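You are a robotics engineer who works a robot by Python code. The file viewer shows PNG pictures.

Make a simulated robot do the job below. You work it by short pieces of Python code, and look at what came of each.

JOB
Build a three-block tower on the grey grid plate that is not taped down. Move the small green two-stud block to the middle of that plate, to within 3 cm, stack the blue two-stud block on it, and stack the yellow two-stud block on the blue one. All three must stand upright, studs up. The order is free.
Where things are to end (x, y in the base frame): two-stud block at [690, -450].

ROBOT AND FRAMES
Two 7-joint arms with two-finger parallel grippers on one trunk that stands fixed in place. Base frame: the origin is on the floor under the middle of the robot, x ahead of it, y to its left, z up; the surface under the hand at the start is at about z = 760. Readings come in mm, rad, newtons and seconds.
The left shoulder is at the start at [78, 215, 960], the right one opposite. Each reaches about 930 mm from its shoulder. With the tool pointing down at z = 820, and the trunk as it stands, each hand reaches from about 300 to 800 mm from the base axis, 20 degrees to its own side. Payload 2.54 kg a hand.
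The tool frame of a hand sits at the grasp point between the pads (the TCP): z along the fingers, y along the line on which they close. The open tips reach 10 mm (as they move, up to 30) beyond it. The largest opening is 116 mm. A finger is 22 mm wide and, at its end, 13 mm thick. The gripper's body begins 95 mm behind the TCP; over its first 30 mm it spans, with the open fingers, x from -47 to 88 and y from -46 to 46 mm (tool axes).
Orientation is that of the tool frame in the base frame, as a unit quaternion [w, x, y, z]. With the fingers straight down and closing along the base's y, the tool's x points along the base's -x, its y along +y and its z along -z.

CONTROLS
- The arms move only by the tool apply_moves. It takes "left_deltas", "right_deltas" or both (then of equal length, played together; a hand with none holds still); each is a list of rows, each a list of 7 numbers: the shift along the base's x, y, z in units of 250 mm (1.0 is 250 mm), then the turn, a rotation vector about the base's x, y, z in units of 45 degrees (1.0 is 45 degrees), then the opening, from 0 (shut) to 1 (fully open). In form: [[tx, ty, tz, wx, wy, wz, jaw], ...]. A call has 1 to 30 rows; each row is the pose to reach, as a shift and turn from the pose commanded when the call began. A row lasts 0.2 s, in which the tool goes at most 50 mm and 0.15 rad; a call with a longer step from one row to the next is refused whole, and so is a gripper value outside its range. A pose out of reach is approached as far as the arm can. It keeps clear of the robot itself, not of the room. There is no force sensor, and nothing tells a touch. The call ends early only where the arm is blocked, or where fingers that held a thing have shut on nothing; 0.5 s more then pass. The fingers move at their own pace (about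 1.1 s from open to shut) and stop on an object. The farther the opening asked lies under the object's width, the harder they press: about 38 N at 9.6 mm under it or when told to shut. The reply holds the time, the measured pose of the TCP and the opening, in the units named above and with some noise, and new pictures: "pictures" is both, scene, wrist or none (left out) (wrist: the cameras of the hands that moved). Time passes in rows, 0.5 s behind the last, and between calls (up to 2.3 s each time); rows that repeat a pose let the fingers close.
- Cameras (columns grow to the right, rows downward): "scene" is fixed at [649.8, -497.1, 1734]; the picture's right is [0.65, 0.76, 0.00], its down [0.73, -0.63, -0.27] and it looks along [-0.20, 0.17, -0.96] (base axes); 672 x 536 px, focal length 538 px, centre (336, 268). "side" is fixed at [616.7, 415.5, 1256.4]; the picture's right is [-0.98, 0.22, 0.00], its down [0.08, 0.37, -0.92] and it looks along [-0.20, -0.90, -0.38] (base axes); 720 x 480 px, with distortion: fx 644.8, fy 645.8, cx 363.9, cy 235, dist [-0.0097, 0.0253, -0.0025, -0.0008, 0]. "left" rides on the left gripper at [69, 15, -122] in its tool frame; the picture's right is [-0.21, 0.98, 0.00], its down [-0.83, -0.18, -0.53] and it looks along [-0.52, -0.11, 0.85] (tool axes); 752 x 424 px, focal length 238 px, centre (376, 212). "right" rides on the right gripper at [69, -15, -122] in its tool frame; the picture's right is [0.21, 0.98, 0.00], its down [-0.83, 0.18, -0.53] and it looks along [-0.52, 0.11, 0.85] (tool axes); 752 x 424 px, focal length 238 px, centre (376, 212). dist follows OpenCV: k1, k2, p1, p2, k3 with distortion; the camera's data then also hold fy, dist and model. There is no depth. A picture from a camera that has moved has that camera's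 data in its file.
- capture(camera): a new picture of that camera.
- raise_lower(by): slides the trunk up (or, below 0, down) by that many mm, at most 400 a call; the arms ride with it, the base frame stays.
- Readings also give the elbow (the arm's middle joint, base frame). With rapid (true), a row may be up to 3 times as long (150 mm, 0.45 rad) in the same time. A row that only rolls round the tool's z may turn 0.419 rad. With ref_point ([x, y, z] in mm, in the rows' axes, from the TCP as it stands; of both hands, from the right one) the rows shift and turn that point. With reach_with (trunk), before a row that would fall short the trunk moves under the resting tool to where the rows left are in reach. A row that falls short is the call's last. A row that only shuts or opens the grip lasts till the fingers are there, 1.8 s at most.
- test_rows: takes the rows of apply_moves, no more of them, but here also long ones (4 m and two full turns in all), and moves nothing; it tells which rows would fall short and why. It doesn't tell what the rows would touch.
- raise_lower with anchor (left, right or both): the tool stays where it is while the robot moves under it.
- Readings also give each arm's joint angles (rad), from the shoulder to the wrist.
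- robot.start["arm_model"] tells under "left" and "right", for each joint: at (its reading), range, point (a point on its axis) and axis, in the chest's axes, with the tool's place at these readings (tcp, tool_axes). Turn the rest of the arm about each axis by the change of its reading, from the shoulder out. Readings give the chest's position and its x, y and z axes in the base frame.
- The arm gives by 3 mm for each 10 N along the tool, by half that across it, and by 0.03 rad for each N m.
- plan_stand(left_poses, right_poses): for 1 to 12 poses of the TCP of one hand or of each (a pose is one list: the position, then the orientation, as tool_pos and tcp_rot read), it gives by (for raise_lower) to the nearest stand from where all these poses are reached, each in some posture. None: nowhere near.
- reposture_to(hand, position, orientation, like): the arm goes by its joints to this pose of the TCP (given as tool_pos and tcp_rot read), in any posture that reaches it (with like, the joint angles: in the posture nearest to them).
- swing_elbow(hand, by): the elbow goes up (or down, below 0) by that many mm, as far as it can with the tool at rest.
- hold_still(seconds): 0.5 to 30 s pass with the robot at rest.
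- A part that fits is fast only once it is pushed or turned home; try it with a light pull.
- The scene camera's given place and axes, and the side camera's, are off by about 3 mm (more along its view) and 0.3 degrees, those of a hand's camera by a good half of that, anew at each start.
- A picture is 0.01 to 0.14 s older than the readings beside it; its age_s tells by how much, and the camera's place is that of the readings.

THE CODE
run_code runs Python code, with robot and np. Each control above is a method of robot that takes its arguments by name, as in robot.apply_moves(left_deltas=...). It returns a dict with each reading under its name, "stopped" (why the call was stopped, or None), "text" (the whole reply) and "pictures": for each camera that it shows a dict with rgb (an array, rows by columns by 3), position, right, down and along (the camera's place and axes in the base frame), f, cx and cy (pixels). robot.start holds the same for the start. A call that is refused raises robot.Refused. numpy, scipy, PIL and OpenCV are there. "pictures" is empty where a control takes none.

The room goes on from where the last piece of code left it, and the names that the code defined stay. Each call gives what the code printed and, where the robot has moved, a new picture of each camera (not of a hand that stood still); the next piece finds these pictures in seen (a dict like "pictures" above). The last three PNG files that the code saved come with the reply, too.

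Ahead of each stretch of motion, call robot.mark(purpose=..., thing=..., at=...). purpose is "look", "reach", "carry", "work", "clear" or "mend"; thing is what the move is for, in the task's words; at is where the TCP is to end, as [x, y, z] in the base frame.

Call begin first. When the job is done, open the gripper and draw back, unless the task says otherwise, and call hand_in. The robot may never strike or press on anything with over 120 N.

Request:
begin()

```text
The code runs in /workdir/runs/start0.
time: 0.0
left_tool_pos: [481.6, -7.4, 1067.0]
left_tcp_rot: [0.0, -0.001, 1.0, -0.001]
left_width: 115.8
left_joint angles: [2.344, 0.239, -1.682, 1.302, 2.285, -1.834, 1.121]
left_elbow: [328.2, 277.4, 1199.1]
right_tool_pos: [299.4, -377.1, 1102.8]
right_tcp_rot: [0.0, -0.001, 1.0, -0.001]
right_width: 115.9
right_joint angles: [0.354, 2.257, 0.321, 1.773, -0.696, 2.011, -2.744]
right_elbow: [18.0, -483.6, 1179.1]
trunk travel left (down, up): [-197.0, 92.0]
chest position: [48.5, -0.5, 960.2]
chest axes: [[1.0, 0.0002, 0.0], [-0.0002, 1.0, 0.0], [0.0, 0.0, 1.0]]
at 0 s; pictures: scene, right, left, side
```

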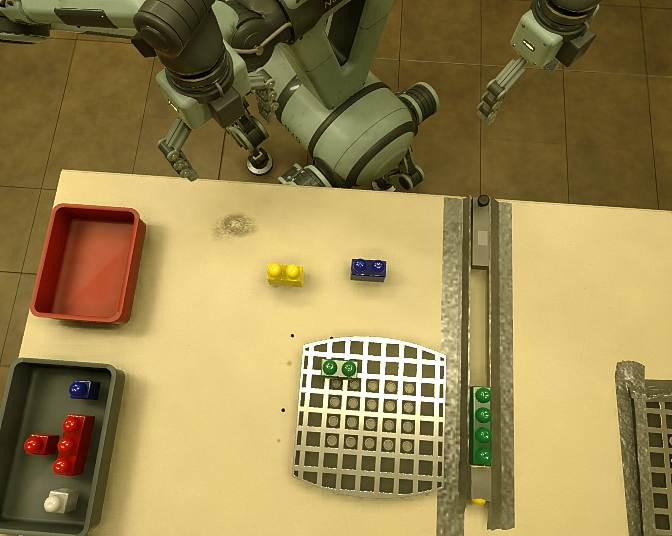

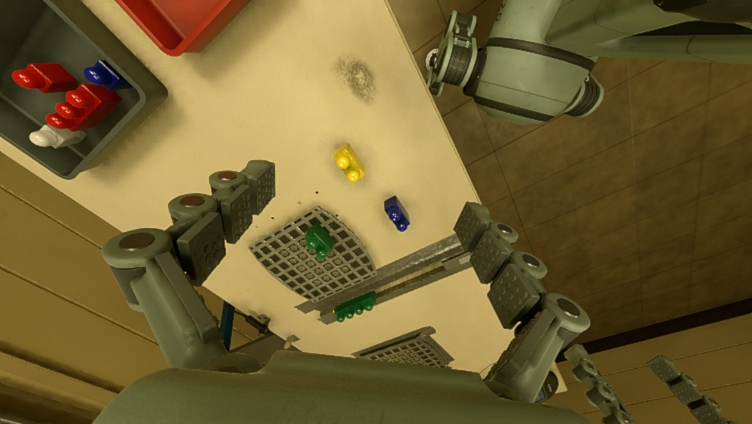

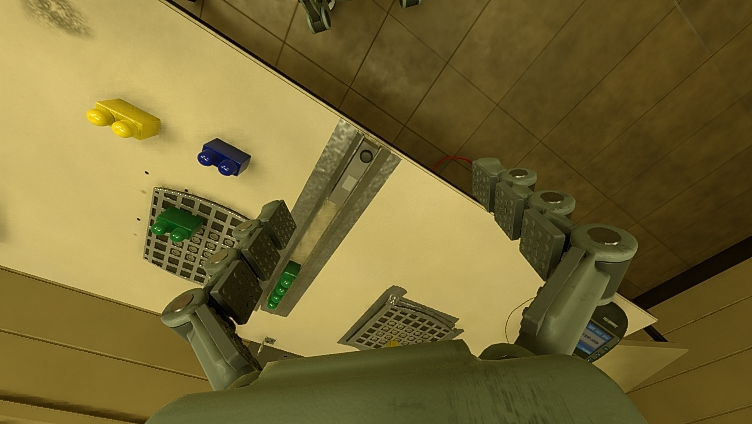

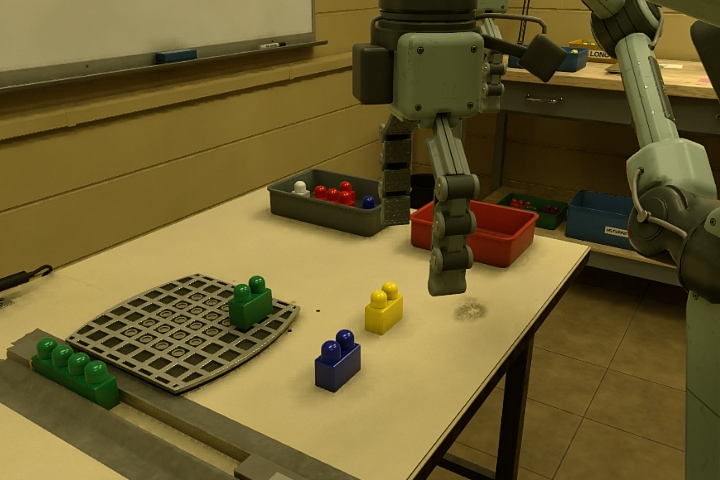

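```python
from PIL import Image
import cv2
S=robot.start
print(S.keys())
P=S['pictures']
for k,v in P.items():
    print(k,{a:(b if a!='rgb' else b.shape) for a,b in v.items()})
def crop(pic,box,s,name):
    im=Image.fromarray(pic['rgb']).crop(box)
    im=im.resize((im.width*s,im.height*s),Image.BICUBIC); im.save(name)
crop(P['scene'],(250,240,470,510),5,'a.png')
crop(P['side'],(50,250,420,410),4,'b.png')
print(S['arm_model'])
```

```text
dict_keys(['stopped', 'text', 'time', 'left_tool_pos', 'left_tcp_rot', 'left_width', 'left_joint angles', 'left_elbow', 'right_tool_pos', 'right_tcp_rot', 'right_width', 'right_joint angles', 'right_elbow', 'trunk travel left (down, up)', 'chest position', 'chest axes', 'pictures', 'arm_model'])
scene {'position': array([ 649.8, -497.1, 1734. ]), 'right': array([0.6542, 0.7563, 0.    ]), 'down': array([ 0.7289, -0.6306, -0.2666]), 'along': array([-0.2016,  0.1744, -0.9638]), 'f': 538.0, 'cx': 336.0, 'cy': 268.0, 'age_s': 0.097, 'rgb': (536, 672, 3)}
right {'position': array([ 232. , -392.4, 1225.7]), 'right': array([-2.171e-01,  9.762e-01,  4.000e-04]), 'down': array([0.8248, 0.1833, 0.5349]), 'along': array([ 0.5221,  0.1164, -0.8449]), 'f': 237.7, 'cx': 376.0, 'cy': 212.0, 'age_s': 0.036, 'rgb': (424, 752, 3)}
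left {'position': array([ 411.3,    8.9, 1188.3]), 'right': array([ 0.2125,  0.9772, -0.0014]), 'down': array([ 0.8256, -0.1789,  0.535 ]), 'along': array([ 0.5225, -0.1149, -0.8448]), 'f': 237.7, 'cx': 376.0, 'cy': 212.0, 'age_s': 0.033, 'rgb': (424, 752, 3)}
side {'position': array([ 616.7,  415.5, 1256.4]), 'right': array([-0.9758,  0.2188,  0.    ]), 'down': array([ 0.0833,  0.3714, -0.9248]), 'along': array([-0.2023, -0.9024, -0.3806]), 'f': 644.8, 'cx': 363.9, 'cy': 235.0, 'fy': 645.8, 'dist': array([-0.0097,  0.0253, -0.0025, -0.0008,  0.    ]), 'model': 'radial', 'age_s': 0.068, 'rgb': (480, 720, 3)}
{'left': {'at': [2.34415, 0.23841, -1.68162, 1.30202, 2.28429, -1.83469, 1.12068], 'range': [[-1.15192, 2.96706], [-0.40143, 2.56563], [-2.56563, 2.56563], [0.03491, 2.51327], [-2.86234, 2.86234], [-2.00713, 2.00713], [-3.00197, 3.00197]], 'point': [[30.0, 150.6, 0.0], [30.0, 215.0, 0.0], [103.0, 239.8, 71.3], [278.3, 278.3, 239.3], [336.2, 193.6, 280.4], [433.6, -7.2, 341.0], [433.6, -7.2, 286.0]], 'axis': [[0.0, -1.0, 0.0], [-0.6985, 0.0, 0.7156], [-0.6954, -0.2362, -0.6787], [0.6755, 0.1075, -0.7295], [-0.4211, 0.8683, -0.262], [-0.8997, -0.4365, -0.0003], [-0.0008, 0.0009, 1.0]], 'slides': [False, False, False, False, False, False, False], 'tcp': [433.8, -7.4, 106.0], 'tool_axes': [[-1.0, -0.0015, -0.0008], [-0.0015, 1.0, -0.0009], [0.0008, -0.0009, -1.0]]}, 'right': {'at': [0.35395, 2.25689, 0.32027, 1.77413, -0.69551, 2.00992, -2.74436], 'range': [[-1.15192, 2.96706], [-0.40143, 2.56563], [-2.56563, 2.56563], [0.03491, 2.51327], [-2.86234, 2.86234], [-2.00713, 2.00713], [-3.00197, 3.00197]], 'point': [[30.0, -150.6, 0.0], [30.0, -215.0, 0.0], [6.9, -296.2, 62.4], [-30.7, -481.8, 219.1], [58.9, -457.9, 279.4], [251.6, -376.6, 377.9], [251.7, -376.6, 322.9]], 'axis':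 [[0.0, -1.0, 0.0], [-0.938, 0.0, -0.3466], [-0.2196, -0.7738, 0.5942], [-0.5499, 0.6013, 0.5798], [0.8336, 0.3516, 0.426], [-0.3886, 0.9214, 0.0], [0.0008, 0.0004, -1.0]], 'slides': [False, False, False, False, False, False, False], 'tcp': [251.8, -376.6, 142.9], 'tool_axes': [[-1.0, -0.0019, -0.0008], [-0.0019, 1.0, 0.0003], [0.0008, 0.0004, -1.0]]}}
at 0 s; pictures: a.png, b.png
```

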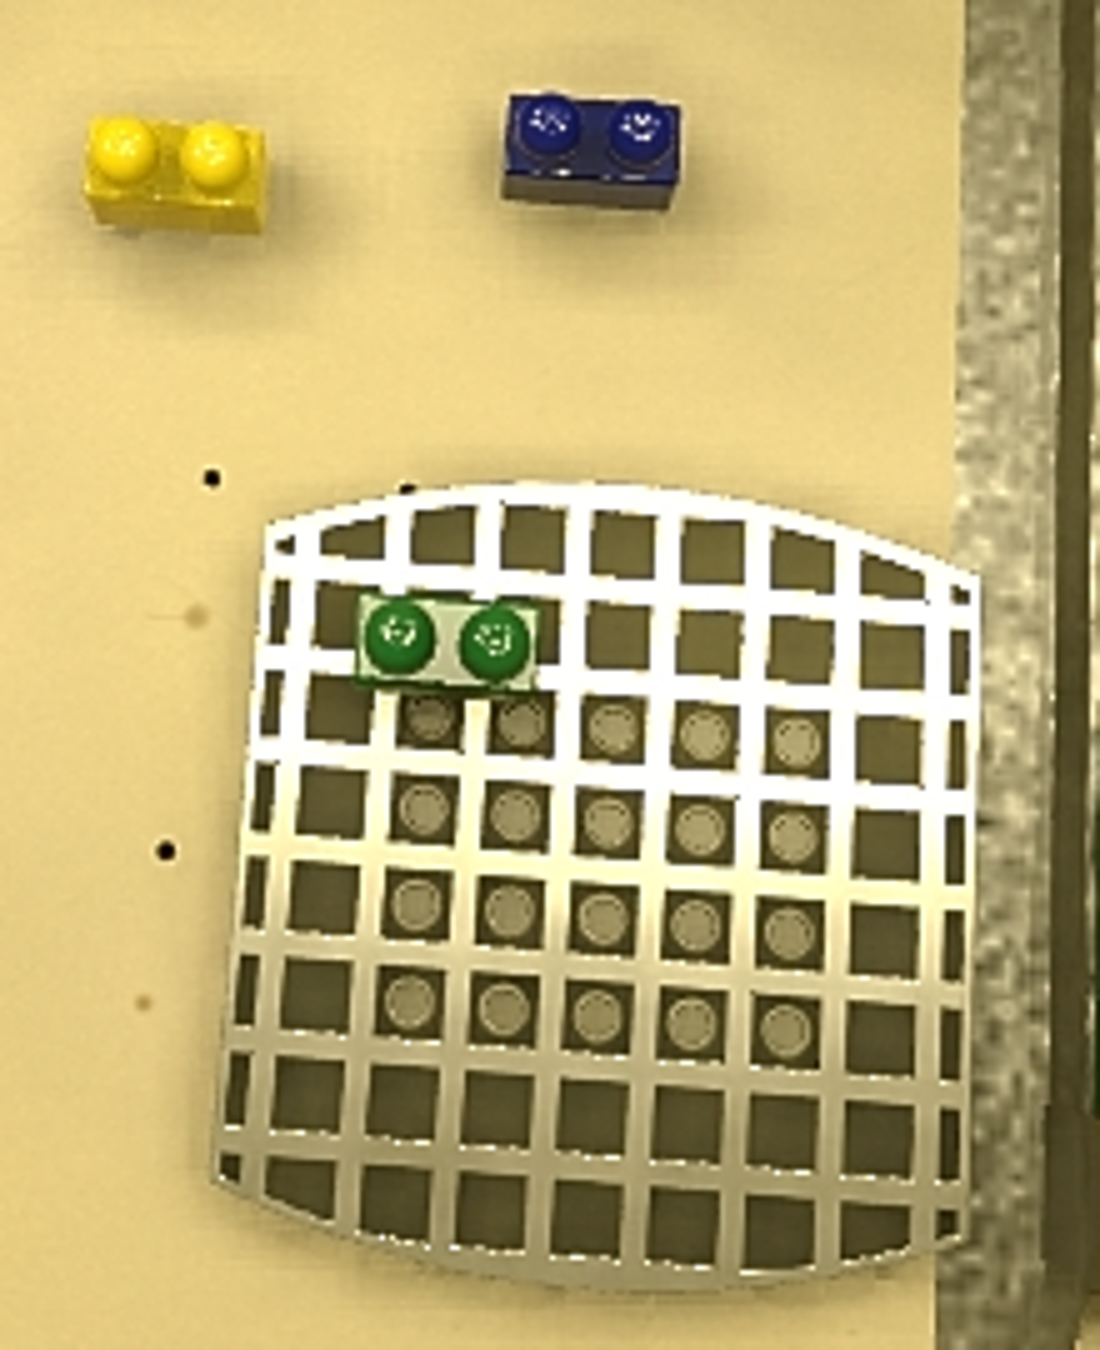

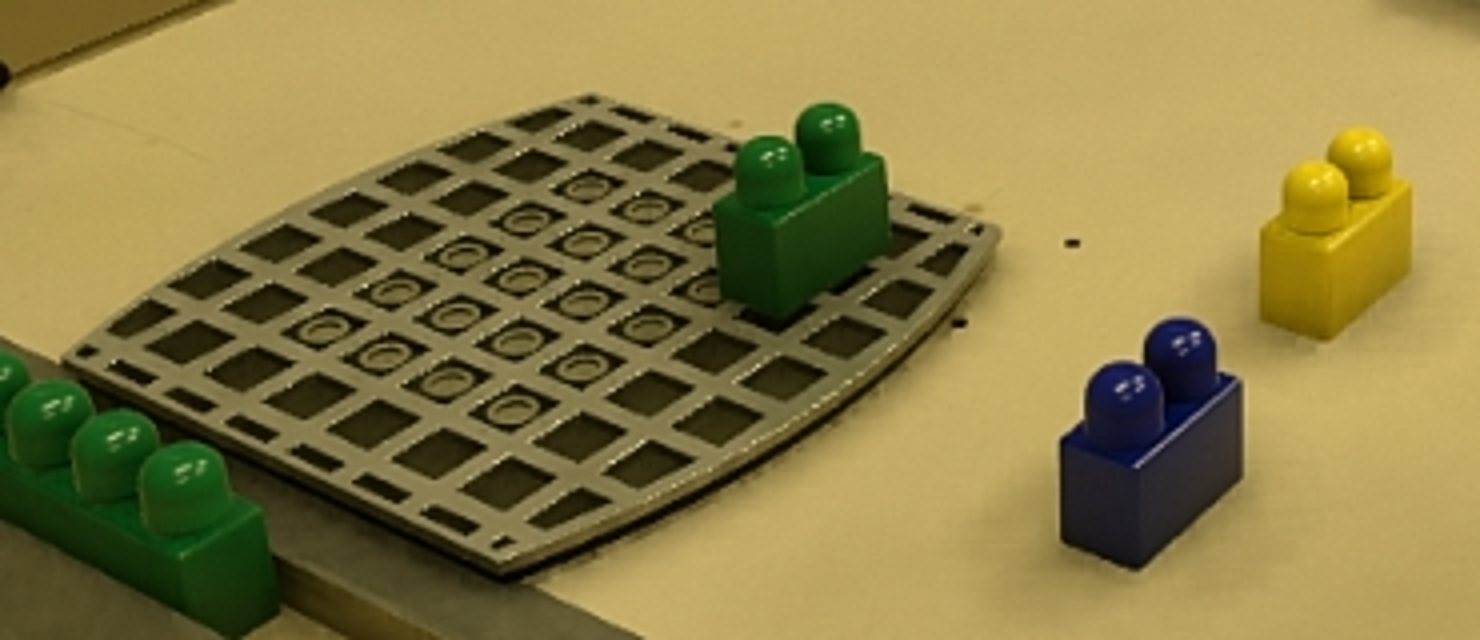

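```python
from scipy.spatial.transform import Rotation as Rot
from scipy.optimize import least_squares
def ray(c,u,v):
    fy=c.get('fy',c['f'])
    x=(u-c['cx'])/c['f']; y=(v-c['cy'])/fy
    if 'dist' in c:
        p=cv2.undistortPoints(np.array([[[x,y]]],float),np.eye(3),np.array(c['dist'],float))[0,0]; x,y=p
    d=np.array(c['along'])+x*np.array(c['right'])+y*np.array(c['down'])
    return np.array(c['position'],float),d/np.linalg.norm(d)
def onz(c,u,v,z):
    o,d=ray(c,u,v); return o+d*(z-o[2])/d[2]
def proj(c,p):
    p=np.atleast_2d(p)-np.array(c['position'])
    Z=p@np.array(c['along']); x=p@np.array(c['right'])/Z; y=p@np.array(c['down'])/Z
    if 'dist' in c:
        k1,k2,p1,p2,k3=c['dist']; r2=x*x+y*y; k=1+k1*r2+k2*r2**2+k3*r2**3
        x,y=x*k+2*p1*x*y+p2*(r2+2*x*x), y*k+p1*(r2+2*y*y)+2*p2*x*y
    return np.stack([c['cx']+c['f']*x,c['cy']+c.get('fy',c['f'])*y],-1)
def tri(obs):
    A=np.zeros((3,3));b=np.zeros(3);R=[]
    for c,u,v in obs:
        o,d=ray(c,u,v);M=np.eye(3)-np.outer(d,d);A+=M;b+=M@o;R.append((o,M))
    p=np.linalg.solve(A,b); return p,[round(np.linalg.norm(M@(p-o)),1) for o,M in R]
np.set_printoptions(precision=2,suppress=True)
sc=P['scene'];sd=P['side']
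A=lambda u,v:(sc,250+u/5-.5,240+v/5-.5)
B=lambda u,v:(sd,50+u/4-.5,250+v/4-.5)
for n,a,b in [('g stud L',(400,637),(829,133)),('g stud R',(494,642),(769,170)),
 ('y stud L',(123,150),(1360,158)),('y stud R',(215,157),(1315,193)),
 ('b stud L',(549,126),(1180,352)),('b stud R',(641,132),(1123,399)),
 ('b top corner',(681,104),(1138,466)),('b top corner2',(511,95),(1243,377)),('b top c3',(676,184),(1061,437)),('b bot',(671,211),(1061,541)),
 ('y top c',(267,129),(1331,253)),('y top c2',(91,117),(1411,180)),('y bot',(263,234),(1260,317)),
 ('g top c',(540,600),(777,226)),('g top c2',(360,595),(885,156)),('g top c3',(536,686),(714,201)),
 ('plate c1',(980,578),(503,563)),('plate c2',(268,522),(1000,229)),('plate c3',(966,1238),(62,356)),('plate c4',(212,1182),(592,93)),
 ('dot',(212,478),(1072,243)),('dot2',(408,488),(959,323)),('cell',(797,742),(513,408)),('cell',(409,1001),(591,186)),('cell',(786,1029),(324,327))]:
    print(n,*tri([A(*a),B(*b)]))
crop(P['right'],(230,130,440,320),6,'a.png')
crop(P['left'],(70,80,290,290),6,'b.png')
```

```text
g stud L [ 583.32 -452.99  828.47] [np.float64(1.0), np.float64(1.0)]
g stud R [ 605.65 -430.33  827.22] [np.float64(1.8), np.float64(1.8)]
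y stud L [ 389.62 -415.76  815.4 ] [np.float64(1.5), np.float64(1.5)]
y stud R [ 412.72 -392.71  815.21] [np.float64(1.4), np.float64(1.4)]
b stud L [ 481.58 -295.74  815.15] [np.float64(1.5), np.float64(1.5)]
b stud R [ 504.48 -272.43  814.91] [np.float64(1.4), np.float64(1.4)]
b top corner [ 503.95 -251.67  803.41] [np.float64(1.1), np.float64(1.1)]
b top corner2 [ 461.15 -295.66  802.84] [np.float64(1.0), np.float64(1.0)]
b top c3 [ 524.78 -273.    803.27] [np.float64(1.1), np.float64(1.1)]
b bot [ 526.04 -272.1   764.83] [np.float64(1.1), np.float64(1.1)]
y top c [ 412.88 -370.36  802.36] [np.float64(0.7), np.float64(0.7)]
y top c2 [ 369.43 -415.71  803.93] [np.float64(1.7), np.float64(1.7)]
y bot [ 433.77 -392.43  765.99] [np.float64(0.9), np.float64(0.9)]
g top c [ 604.71 -408.49  815.91] [np.float64(1.8), np.float64(1.8)]
g top c2 [ 563.15 -453.51  816.52] [np.float64(1.2), np.float64(1.2)]
g top c3 [ 625.6  -428.55  817.88] [np.float64(2.0), np.float64(2.0)]
plate c1 [ 698.01 -281.85  776.38] [np.float64(1.1), np.float64(1.1)]
plate c2 [ 519.64 -459.76  777.44] [np.float64(2.4), np.float64(2.4)]
plate c3 [ 852.5  -436.51  778.25] [np.float64(2.2), np.float64(2.2)]
plate c4 [ 675.03 -614.62  778.39] [np.float64(1.5), np.float64(1.5)]
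dot [ 491.93 -464.39  765.34] [np.float64(1.7), np.float64(1.7)]
dot2 [ 541.45 -413.22  765.6 ] [np.float64(2.2), np.float64(2.2)]
cell [ 697.76 -369.53  777.63] [np.float64(1.7), np.float64(1.7)]
cell [ 674.32 -527.51  778.48] [np.float64(1.5), np.float64(1.5)]
cell [ 765.14 -436.92  778.61] [np.float64(2.2), np.float64(2.2)]
at 0 s; pictures: a.png, b.png
```

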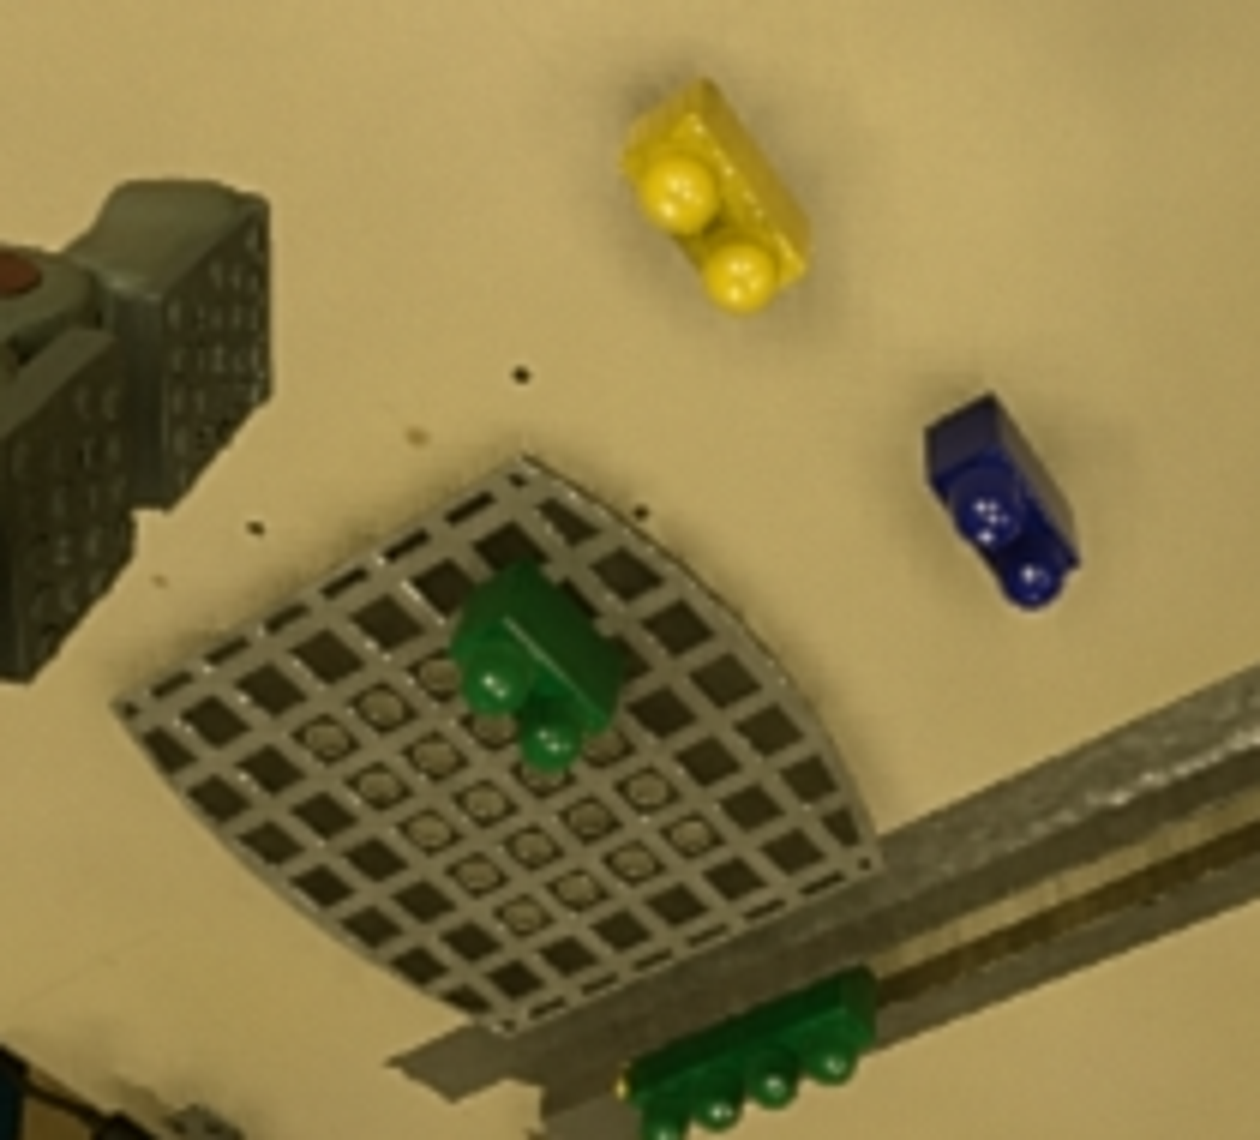

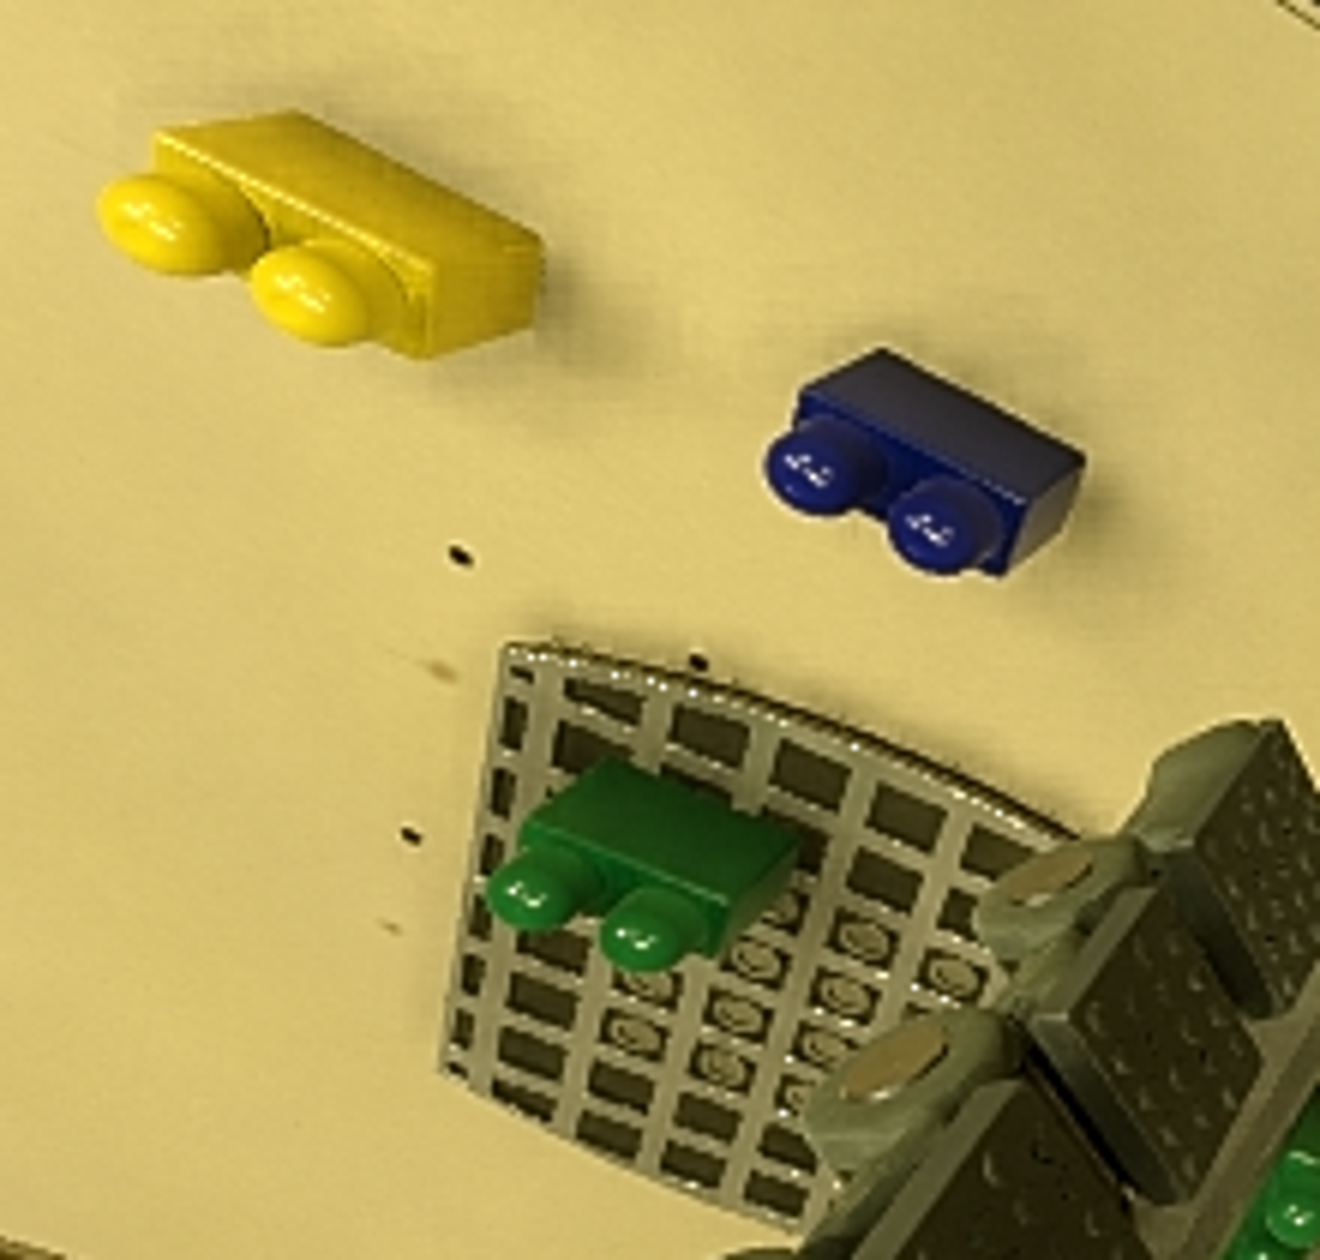

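```python
rc=P['right'];lc=P['left']
fa=lambda u,v:(250+u/5-.5,240+v/5-.5)
fb=lambda u,v:(50+u/4-.5,250+v/4-.5)
fr=lambda u,v:(230+u/6-.5,130+v/6-.5)
fl=lambda u,v:(70+u/6-.5,80+v/6-.5)
pts={
'gL':[(400,637),(829,133),(494,684),(524,897)],
'gR':[(494,642),(769,170),(549,742),(638,939)],
'yL':[(123,150),(1360,158),(678,194),(157,222)],
'yR':[(215,157),(1315,193),(741,277),(310,297)],
'bL':[(549,126),(1180,352),(984,517),(812,472)],
'bR':[(641,132),(1123,399),(1030,579),(934,530)],
'dot1':[(212,478),(1072,243),(521,375),(460,556)],
'dot2':[(408,488),(959,323),(641,513),(698,662)],
'dot3':[(166,851),None,(256,528),(411,835)],
'c1':[(797,742),(513,408),(689,835),(953,977)],
'c2':[(409,1001),(591,186),(328,739),None],
'c3':[(786,1029),(324,327),(523,915),None],
'c4':[(417,905),(647,208),(384,707),(633,1039)],
'bc1':[(681,104),(1138,466),(1080,561),(1027,503)],
'bb':[None,(1139,570),None,(1087,457)],
'bb2':[None,(1243,476),(991,393),(882,347)],
'p1':[(961,594),(503,543),(864,863),None],
'p2':[(286,545),(975,231),(519,477),(521,674)],
'p4':[(230,1168),(590,100),(130,711),(455,1069)],
}
cams=[sc,sd,rc,lc];fs=[fa,fb,fr,fl]
def adj(c,d):
    R=Rot.from_rotvec(d[3:]).as_matrix(); c=dict(c)
    c['position']=np.array(c['position'])+d[:3]
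    for k in('right','down','along'): c[k]=R@np.array(c[k])
    return c
names=list(pts)
X0=np.array([tri([(c,*f(*o)) for c,f,o in zip(cams,fs,pts[n]) if o])[0] for n in names])
sig=np.array([[3,3,5]+[.005]*3,[3,5,3]+[.005]*3,[1.7]*3+[.003]*3,[1.7]*3+[.003]*3])
def res(x):
    D=x[:24].reshape(4,6);X=x[24:].reshape(-1,3);r=[(D/sig).ravel()]
    cs=[adj(c,d) for c,d in zip(cams,D)]
    for n,p in zip(names,X):
        for c,f,o in zip(cs,fs,pts[n]):
            if o:r.append((proj(c,p)[0]-f(*o))/0.4)
    return np.concatenate(r)
s=least_squares(res,np.r_[np.zeros(24),X0.ravel()])
D=s.x[:24].reshape(4,6);X=dict(zip(names,s.x[24:].reshape(-1,3)))
print(D[:,:3],np.degrees(D[:,3:]),np.sqrt(np.mean(s.fun**2)))
for n in X:print(n,X[n])
for k in 'gby':
    d=X[k+'R']-X[k+'L'];print(k,(X[k+'R']+X[k+'L'])/2,np.linalg.norm(d),np.degrees(np.arctan2(d[1],d[0])))
print('plate',(X['p1']+X['p4'])/2,(X['c1']+X['c2'])/2)
R0=Rot.from_quat([0,1,0,0])
def Ryaw(a): return Rot.from_euler('z',a,degrees=True)*R0
def q(R): x=R.as_quat(); return [x[3],x[0],x[1],x[2]]
print(robot.plan_stand(right_poses=[[594,-441,795]+q(Ryaw(45)),[688,-449,795]+q(Ryaw(45)),[688,-449,950]+q(Ryaw(45)),[493,-284,785]+q(Ryaw(45)),[401,-404,785]+q(Ryaw(45))]))
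```

```text
[[ 3.1  -0.29 -4.67]
 [-1.87 -2.51 -6.12]
 [-3.19  0.56 -0.22]
 [ 2.79 -0.17  2.72]] [[-0.15 -0.16  0.03]
 [-0.08 -0.52 -0.01]
 [-0.05 -0.07  0.04]
 [ 0.2   0.16  0.07]] 2.991588465880858
gL [ 587.37 -455.5   823.86]
gR [ 610.12 -432.68  823.07]
yL [ 392.84 -418.46  809.66]
yR [ 416.22 -395.27  809.28]
bL [ 485.69 -297.37  809.4 ]
bR [ 508.4  -274.18  809.1 ]
dot1 [ 496.11 -467.02  758.25]
dot2 [ 545.97 -415.59  759.14]
dot3 [ 586.62 -562.7   756.91]
c1 [ 698.31 -377.66  772.69]
c2 [ 678.29 -530.16  774.26]
c3 [ 769.1  -439.99  774.91]
c4 [ 658.92 -506.98  777.9 ]
bc1 [ 508.01 -253.46  796.78]
bb [ 508.5  -248.98  762.45]
bb2 [ 465.17 -295.87  758.84]
p1 [ 701.84 -293.98  773.21]
p2 [ 533.68 -462.68  770.75]
p4 [ 680.34 -609.64  772.82]
g [ 598.74 -444.09  823.47] 32.231291262227444 45.10231127786313
b [ 497.04 -285.78  809.25] 32.460528991517144 45.606559775547574
y [ 404.53 -406.86  809.47] 32.93301814277108 44.774463966405314
plate [ 691.09 -451.81  773.02] [ 688.3  -453.91  773.48]
{'stopped': None, 'text': 'by: None', 'by': None, 'pictures': {}}
at 0 s; pictures: scene, side
```

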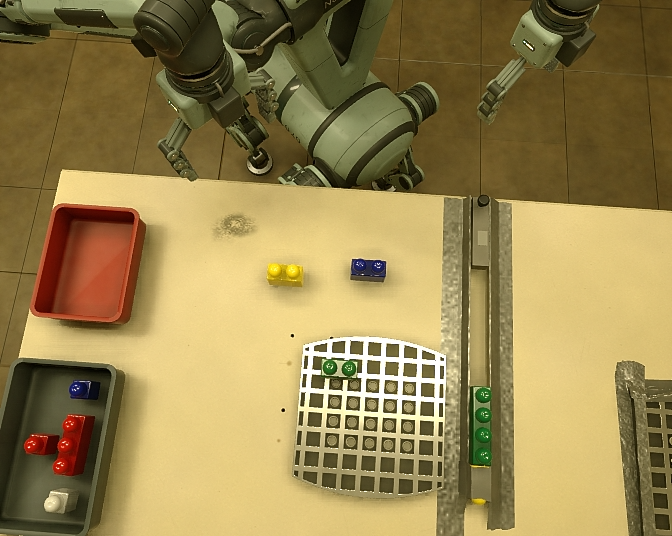

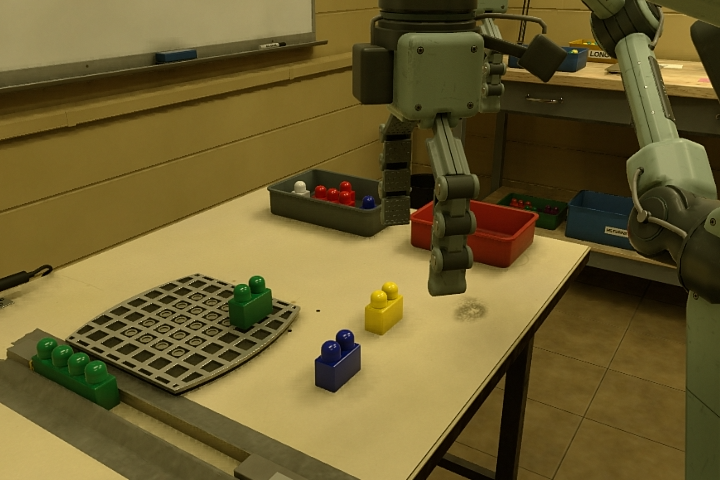

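```python
s=least_squares(res,np.r_[np.zeros(24),X0.ravel()],loss='cauchy',f_scale=2)
D=s.x[:24].reshape(4,6);X=dict(zip(names,s.x[24:].reshape(-1,3)))
cs=[adj(c,d) for c,d in zip(cams,D)]
print(D[:,:3],np.degrees(D[:,3:]))
for n in X:print(n,X[n],[np.round(np.linalg.norm(proj(c,X[n])[0]-f(*o)),1).item() if o else None for c,f,o in zip(cs,fs,pts[n])])
p0=np.array(S['right_tool_pos'])
def row(p,R,j,pc=p0,Rc=R0): return list((np.array(p)-pc)/250)+list((R*Rc.inv()).as_rotvec()/(np.pi/4))+[j]
for yaw in (45,-45):
  for tgt in ([690,-450,795],[690,-450,870],[690,-450,910],[690,-450,950]):
    r=robot.test_rows(right_deltas=[row([597,-443,880],Ryaw(yaw),.6),row([597,-443,795],Ryaw(yaw),.6),row(tgt,Ryaw(yaw),.6)])
    print(yaw,tgt,r['text'])
```

```text
[[ 0.76 -0.12 -0.78]
 [ 2.11 -0.05  0.16]
 [-3.63  1.54  1.27]
 [ 0.92 -1.46 -1.21]] [[ 0.02 -0.2   0.09]
 [ 0.16  0.19  0.02]
 [ 0.12 -0.03  0.13]
 [-0.11 -0.03  0.04]]
gL [ 585.56 -452.92  826.58] [0.3, 0.6, 0.1, 0.8]
gR [ 608.11 -430.26  826.36] [0.2, 1.2, 0.5, 0.2]
yL [ 391.66 -415.61  813.7 ] [0.1, 0.3, 0.2, 0.3]
yR [ 414.82 -392.54  813.37] [0.1, 0.2, 0.2, 0.3]
bL [ 483.74 -295.2   813.3 ] [0.2, 0.1, 0.6, 0.2]
bR [ 506.43 -272.09  812.91] [0.1, 0.1, 0.4, 0.5]
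dot1 [ 494.14 -464.21  761.98] [0.1, 0.4, 0.2, 0.4]
dot2 [ 543.85 -413.02  762.5 ] [0.4, 0.3, 0.3, 0.4]
dot3 [ 584.32 -559.58  761.18] [0.1, None, 0.2, 0.1]
c1 [ 700.18 -369.28  774.68] [0.2, 0.1, 0.2, 15.0]
c2 [ 676.83 -527.09  775.27] [0.2, 0.2, 0.3, None]
c3 [ 767.81 -436.61  775.31] [0.3, 0.3, 0.2, None]
c4 [ 654.92 -504.87  774.91] [0.1, 0.1, 0.4, 9.5]
bc1 [ 506.05 -251.38  800.97] [0.2, 0.4, 1.0, 0.8]
bb [ 506.21 -249.67  763.84] [None, 0.1, None, 0.1]
bb2 [ 463.08 -294.09  762.77] [None, 0.3, 0.3, 0.5]
p1 [ 700.26 -290.45  774.89] [0.1, 0.1, 0.1, None]
p2 [ 531.71 -459.87  774.3 ] [0.1, 0.4, 0.7, 0.1]
p4 [ 678.4  -607.03  774.84] [0.2, 0.3, 0.3, 0.4]
45 [690, -450, 795] right hand would fall short: row 1, 2, 3 (row 1: joint 6, 7 at its end (1 is at the shoulder); short by 201.0 mm and 0.419 rad; another posture of the arm reaches the last pose; with reach_with the robot looks for a place from which the rows are in reach)
45 [690, -450, 870] right hand would fall short: row 1, 2, 3 (row 1: joint 6, 7 at its end (1 is at the shoulder); short by 201.0 mm and 0.419 rad; another posture of the arm reaches the last pose; with reach_with the robot looks for a place from which the rows are in reach)
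45 [690, -450, 910] right hand would fall short: row 1, 2, 3 (row 1: joint 6, 7 at its end (1 is at the shoulder); short by 201.0 mm and 0.419 rad; another posture of the arm reaches the last pose; with reach_with the robot looks for a place from which the rows are in reach)
45 [690, -450, 950] right hand would fall short: row 1, 2, 3 (row 1: joint 6, 7 at its end (1 is at the shoulder); short by 201.0 mm and 0.419 rad; the last pose is in reach with the trunk moved by 50.0 mm; with reach_with the robot looks for a place from which the rows are in reach)
-45 [690, -450, 795] every row is in reach
-45 [690, -450, 870] every row is in reach
-45 [690, -450, 910] right hand would fall short: row 3 (row 3: joint 1, 2 at its end (1 is at the shoulder); short by 4.0 mm and 0.0 rad; another posture of the arm reaches the last pose; with reach_with the robot looks for a place from which the rows are in reach)
-45 [690, -450, 950] right hand would fall short: row 3 (row 3: joint 1, 2 at its end (1 is at the shoulder); short by 16.0 mm and 0.0 rad; the last pose is in reach with the trunk moved by 50.0 mm; with reach_with the robot looks for a place from which the rows are in reach)
at 0 s; pictures: scene, side
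```

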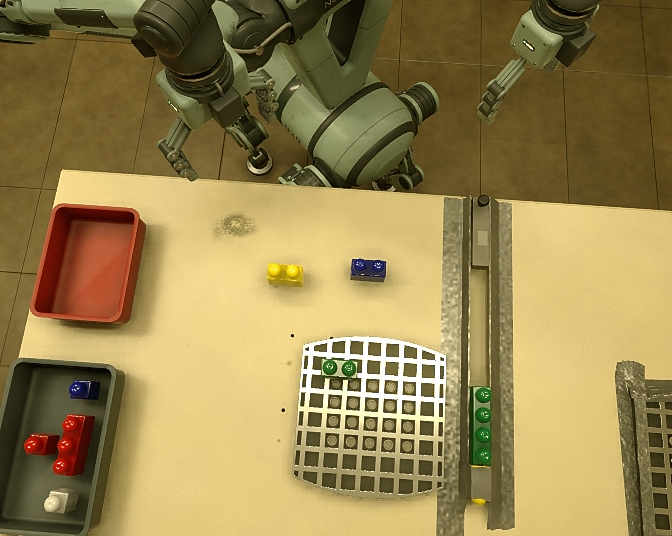

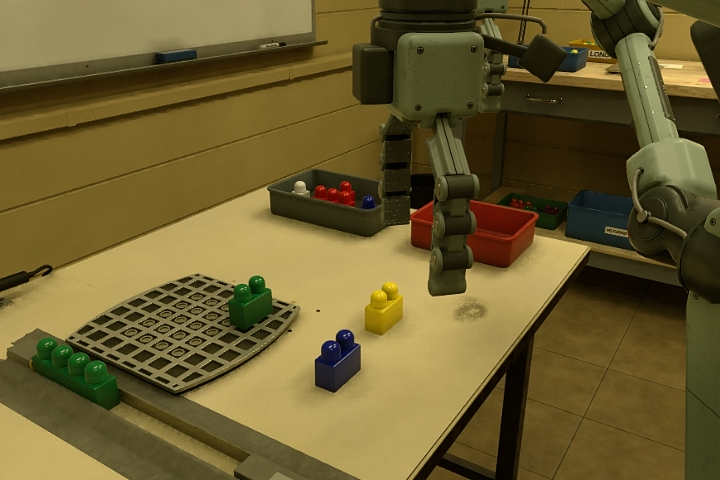

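```python
Rg=Ryaw(-135)
for tgt in ([688,-449,795],[688,-449,870],[688,-449,915],[688,-449,950]):
    r=robot.test_rows(right_deltas=[row([597,-443,900],Rg,.6),row([597,-443,795],Rg,.6),row(tgt,Rg,.6)])
    print(tgt,r['text'])
r=robot.test_rows(right_deltas=[row(p,Rg,.6) for p in ([597,-443,900],[597,-443,795],[688,-449,795],[688,-449,870],[495,-284,870],[495,-284,785],[495,-284,870],[688,-449,870],[403,-404,870],[403,-404,785])]);print(r['text'])
for xy,zt in (([688,-449],915),([688,-449],945),([683,-446],945),([678,-444],945)):
    print(xy,zt,robot.plan_stand(right_poses=[[594,-441,795]+q(Rg),xy+[795]+q(Rg),xy+[zt]+q(Rg),[493,-284,785]+q(Rg),[401,-404,785]+q(Rg)])['text'])
```

```text
[688, -449, 795] every row is in reach
[688, -449, 870] every row is in reach
[688, -449, 915] every row is in reach
[688, -449, 950] right hand would fall short: row 3 (row 3: joint 1, 2 at its end (1 is at the shoulder); short by 19.0 mm and 0.0 rad; another posture of the arm reaches the last pose; with reach_with the robot looks for a place from which the rows are in reach)
every row is in reach
[688, -449] 915 by: None
[688, -449] 945 by: None
[683, -446] 945 by: None
[678, -444] 945 by: None
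at 0 s; pictures: scene, side
```

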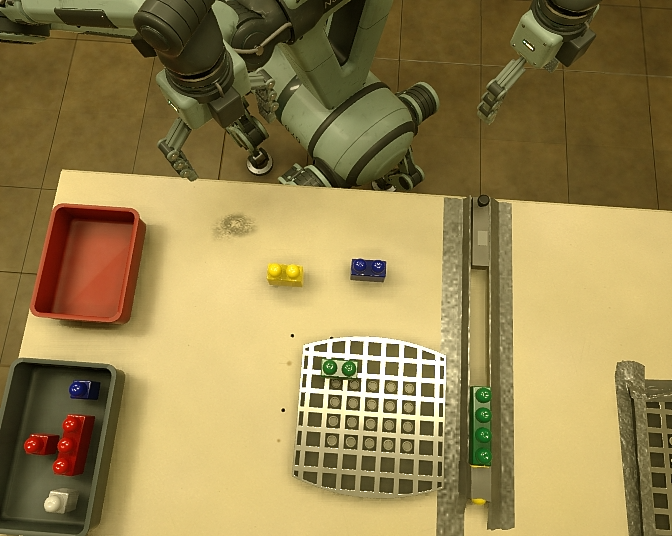

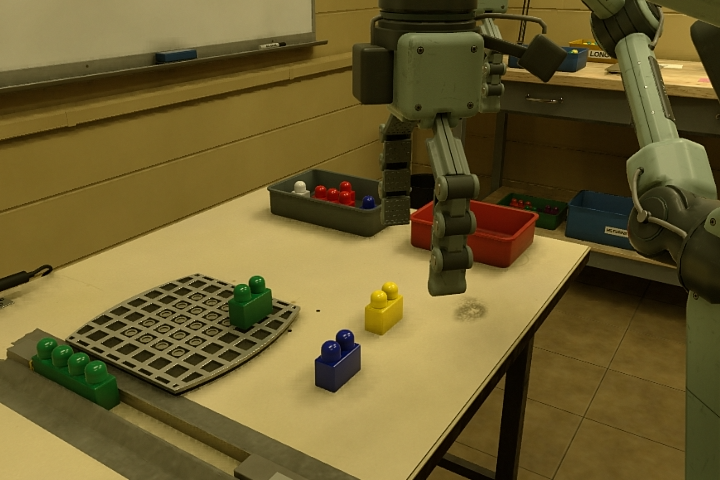

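```python
from scipy.interpolate import CubicSpline
def qR(qq): return Rot.from_quat([qq[1],qq[2],qq[3],qq[0]])
log=[]
def rep(r):
    log.append(r)
    print(r['stopped'],r['time'],r['right_tool_pos'],r['right_tcp_rot'],r['right_width'],r['right_joint angles'],r['chest position'])
    print(' rot err deg',np.degrees((qR(r['right_tcp_rot'])*Rg.inv()).as_rotvec()))
robot.mark(purpose='reach',thing='small green two-stud block',at=[597,-442,813])
r=robot.raise_lower(by=85); rep(r)
cmd={'p':np.array(r['right_tool_pos'],float),'R':qR(r['right_tcp_rot']),'j':1.0}
def ease(n,a=0.25):
    t=(np.arange(n)+.5)/n; v=np.minimum(1,np.minimum(t,1-t)/a); s=np.cumsum(v); return s/s[-1]
def mkpath(via,n,R=None,j=None,rad=25,a=.25,start=None,jspan=(0,1)):
    st=start or cmd
    W=[st['p']]+[np.array(v,float) for v in via]
    pl=[W[0]]
    for i in range(1,len(W)-1):
        d0=W[i-1]-W[i];d1=W[i+1]-W[i];l0=np.linalg.norm(d0);l1=np.linalg.norm(d1)
        a0=W[i]+d0/l0*min(rad,l0*.5);a1=W[i]+d1/l1*min(rad,l1*.5)
        pl+=[(1-t)**2*a0+2*t*(1-t)*W[i]+t*t*a1 for t in np.linspace(0,1,12)]
    pl.append(W[-1]);pl=np.array(pl);L=np.r_[0,np.cumsum(np.linalg.norm(np.diff(pl,axis=0),axis=1))]
    R=st['R'] if R is None else R; j=st['j'] if j is None else j
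    rv=(R*st['R'].inv()).as_rotvec();out=[]
    for s_ in ease(n,a):
        p=np.array([np.interp(s_*L[-1],L,pl[:,k]) for k in range(3)])
        sj=np.clip((s_-jspan[0])/(jspan[1]-jspan[0]),0,1)
        out.append({'p':p,'R':Rot.from_rotvec(rv*s_)*st['R'],'j':st['j']+(j-st['j'])*sj})
    return out
def rows(path): return [[float(x) for x in row(w['p'],w['R'],w['j'],cmd['p'],cmd['R'])] for w in path]
def run(path,**k):
    r=robot.apply_moves(right_deltas=rows(path),pictures='both',**k); cmd.update(path[-1]); rep(r); print(' cmd',cmd['p'])
    if r['stopped'] or 'short' in r['text']: print(r['text'])
    return r
path=mkpath([[597,-442,930],[597,-442,885]],22,R=Rg,j=.6,rad=60,a=.2)
t=robot.test_rows(right_deltas=rows(path))['text'];print(t)
if 'every row' in t: r=run(path)
```

```text
None 1.6 [299.2, -377.8, 1185.8] [0.001, -0.001, 1.0, -0.001] 115.9 [0.356, 2.257, 0.319, 1.775, -0.695, 2.011, -2.744] [48.3, 1.0, 1044.6]
 rot err deg [ -0.19   0.08 135.11]
every row is in reach
None 6.4 [598.5, -439.9, 887.8] [0.002, 0.924, 0.383, 0.0] 70.5 [-0.764, 2.395, 0.347, 1.311, -0.834, 1.234, -0.716] [48.5, -0.1, 1045.2]
 rot err deg [-0.21 -0.09  0.03]
 cmd [ 597. -442.  885.]
at 6 s; pictures: scene, right, left, side
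```

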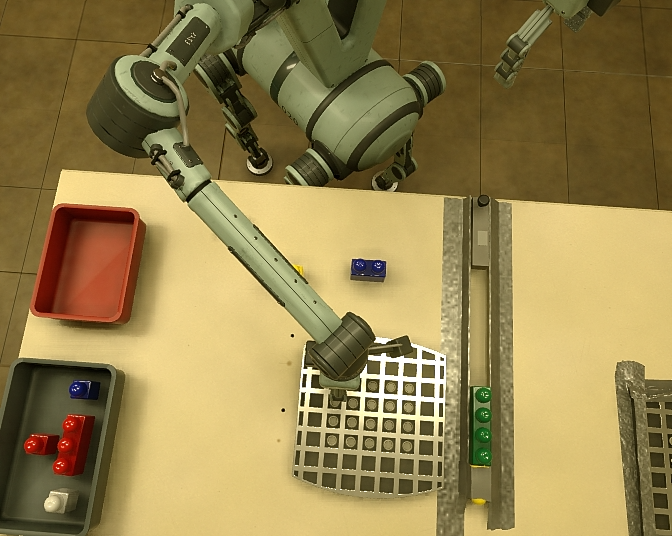

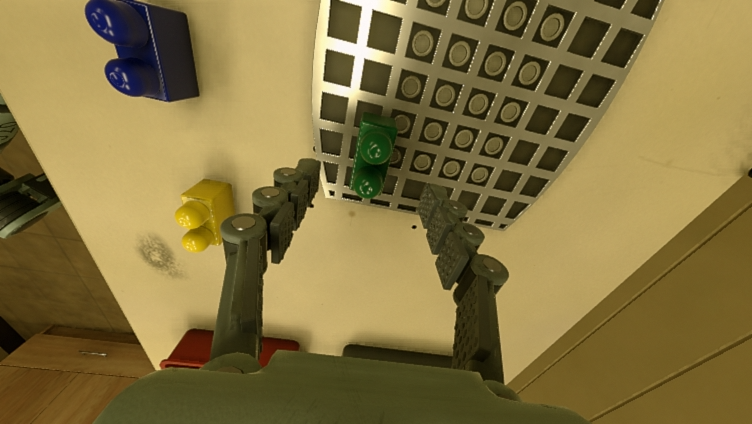

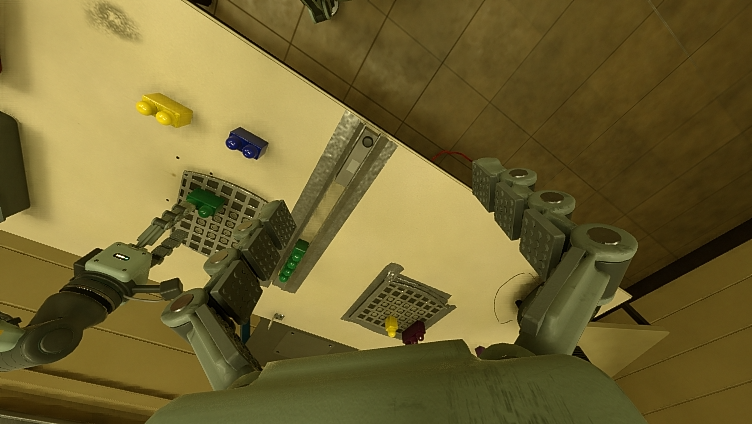

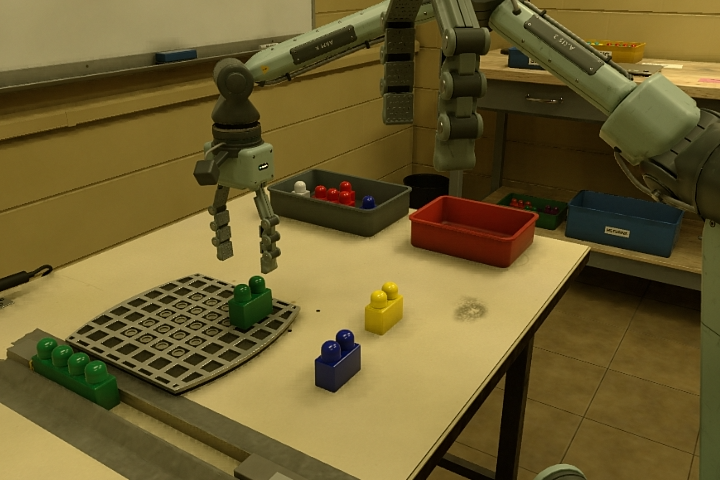

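```python
from PIL import ImageDraw
print(r['text'])
print({k:v for k,v in seen['right'].items() if k!='rgb'})
print({k:v for k,v in r['pictures']['right'].items() if k!='rgb'})
Lb,Wb,Hb=63,31,38.5
def blocklines(c,yaw,R=None):
    R=Rot.from_euler('z',yaw,degrees=True) if R is None else R;L=[]
    cr=[(-1,-1),(1,-1),(1,1),(-1,1),(-1,-1)]
    for z in(0,Hb):L.append([[a*Lb/2,b*Wb/2,z] for a,b in cr])
    for a,b in cr[:4]:L.append([[a*Lb/2,b*Wb/2,z] for z in(0,Hb)])
    for sx in(-16,16):L.append([[sx+13*np.cos(t),13*np.sin(t),Hb+12.5] for t in np.linspace(0,2*np.pi,25)])
    return [R.apply(np.array(l))+c for l in L]
def fingerlines(p,R,w,ext):
    return [R.apply(np.array([[x,s_*(w/2+t),ext] for x,t in[(-11,0),(11,0),(11,13),(-11,13),(-11,0)]]))+p for s_ in(-1,1)]
def overlay(pic,box,s,lines,name,gain=1):
    a=np.clip(255*(pic['rgb']/255.)**(1/gain),0,255).astype('uint8')
    im=Image.fromarray(a).crop(box); im=im.resize((im.width*s,im.height*s),Image.BICUBIC);d=ImageDraw.Draw(im)
    for l in lines:
        uv=(proj(pic,l)+.5-np.array(box[:2]))*s; d.line([tuple(x) for x in uv],fill=(255,0,255),width=1)
    im.save(name)
G=np.array([596.8,-441.6,775]);Bl=np.array([495.1,-283.6,762]);Y=np.array([403.2,-404.1,762])
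ls=blocklines(G,45)+blocklines(Bl,45.5)+blocklines(Y,45)+fingerlines(np.array(r['right_tool_pos']),Rg,70.5,20)
v1=dict(seen)
overlay(seen['right'],(290,90,480,240),7,ls,'a.png',1.3)
overlay(adj(seen['side'],D[1]),(190,200,320,340),8,ls,'b.png',1.3)
overlay(seen['right'],(70,0,260,260),5,ls,'c.png',1.3)
```

```text
time: 6.4
left_tool_pos: [482.3, -8.1, 1150.5]
left_tcp_rot: [0.0, -0.001, 1.0, -0.001]
left_width: 115.8
left_joint angles: [2.346, 0.239, -1.686, 1.306, 2.286, -1.831, 1.121]
left_elbow: [324.6, 278.2, 1284.2]
right_tool_pos: [598.5, -439.9, 887.8]
right_tcp_rot: [0.002, 0.924, 0.383, 0.0]
right_width: 70.5
right_joint angles: [-0.764, 2.395, 0.347, 1.311, -0.834, 1.234, -0.716]
right_elbow: [270.9, -445.0, 1222.3]
right joints allow a turn about the tool's z of: [3.84, -2.443]
trunk travel left (down, up): [-282.0, 7.0]
chest position: [48.5, -0.1, 1045.2]
chest axes: [[1.0, 0.0, 0.0], [0.0, 1.0, 0.0], [0.0, 0.0, 1.0]]
{'position': array([ 636.9, -379.5, 1008.9]), 'right': array([ 0.84, -0.54,  0.  ]), 'down': array([-0.46, -0.71,  0.53]), 'along': array([-0.29, -0.45, -0.85]), 'f': 237.7, 'cx': 376.0, 'cy': 212.0, 'age_s': 0.026}
{'position': array([ 636.9, -379.5, 1008.9]), 'right': array([ 0.84, -0.54,  0.  ]), 'down': array([-0.46, -0.71,  0.53]), 'along': array([-0.29, -0.45, -0.85]), 'f': 237.7, 'cx': 376.0, 'cy': 212.0, 'age_s': 0.026}
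at 6 s; pictures: a.png, b.png, c.png
```

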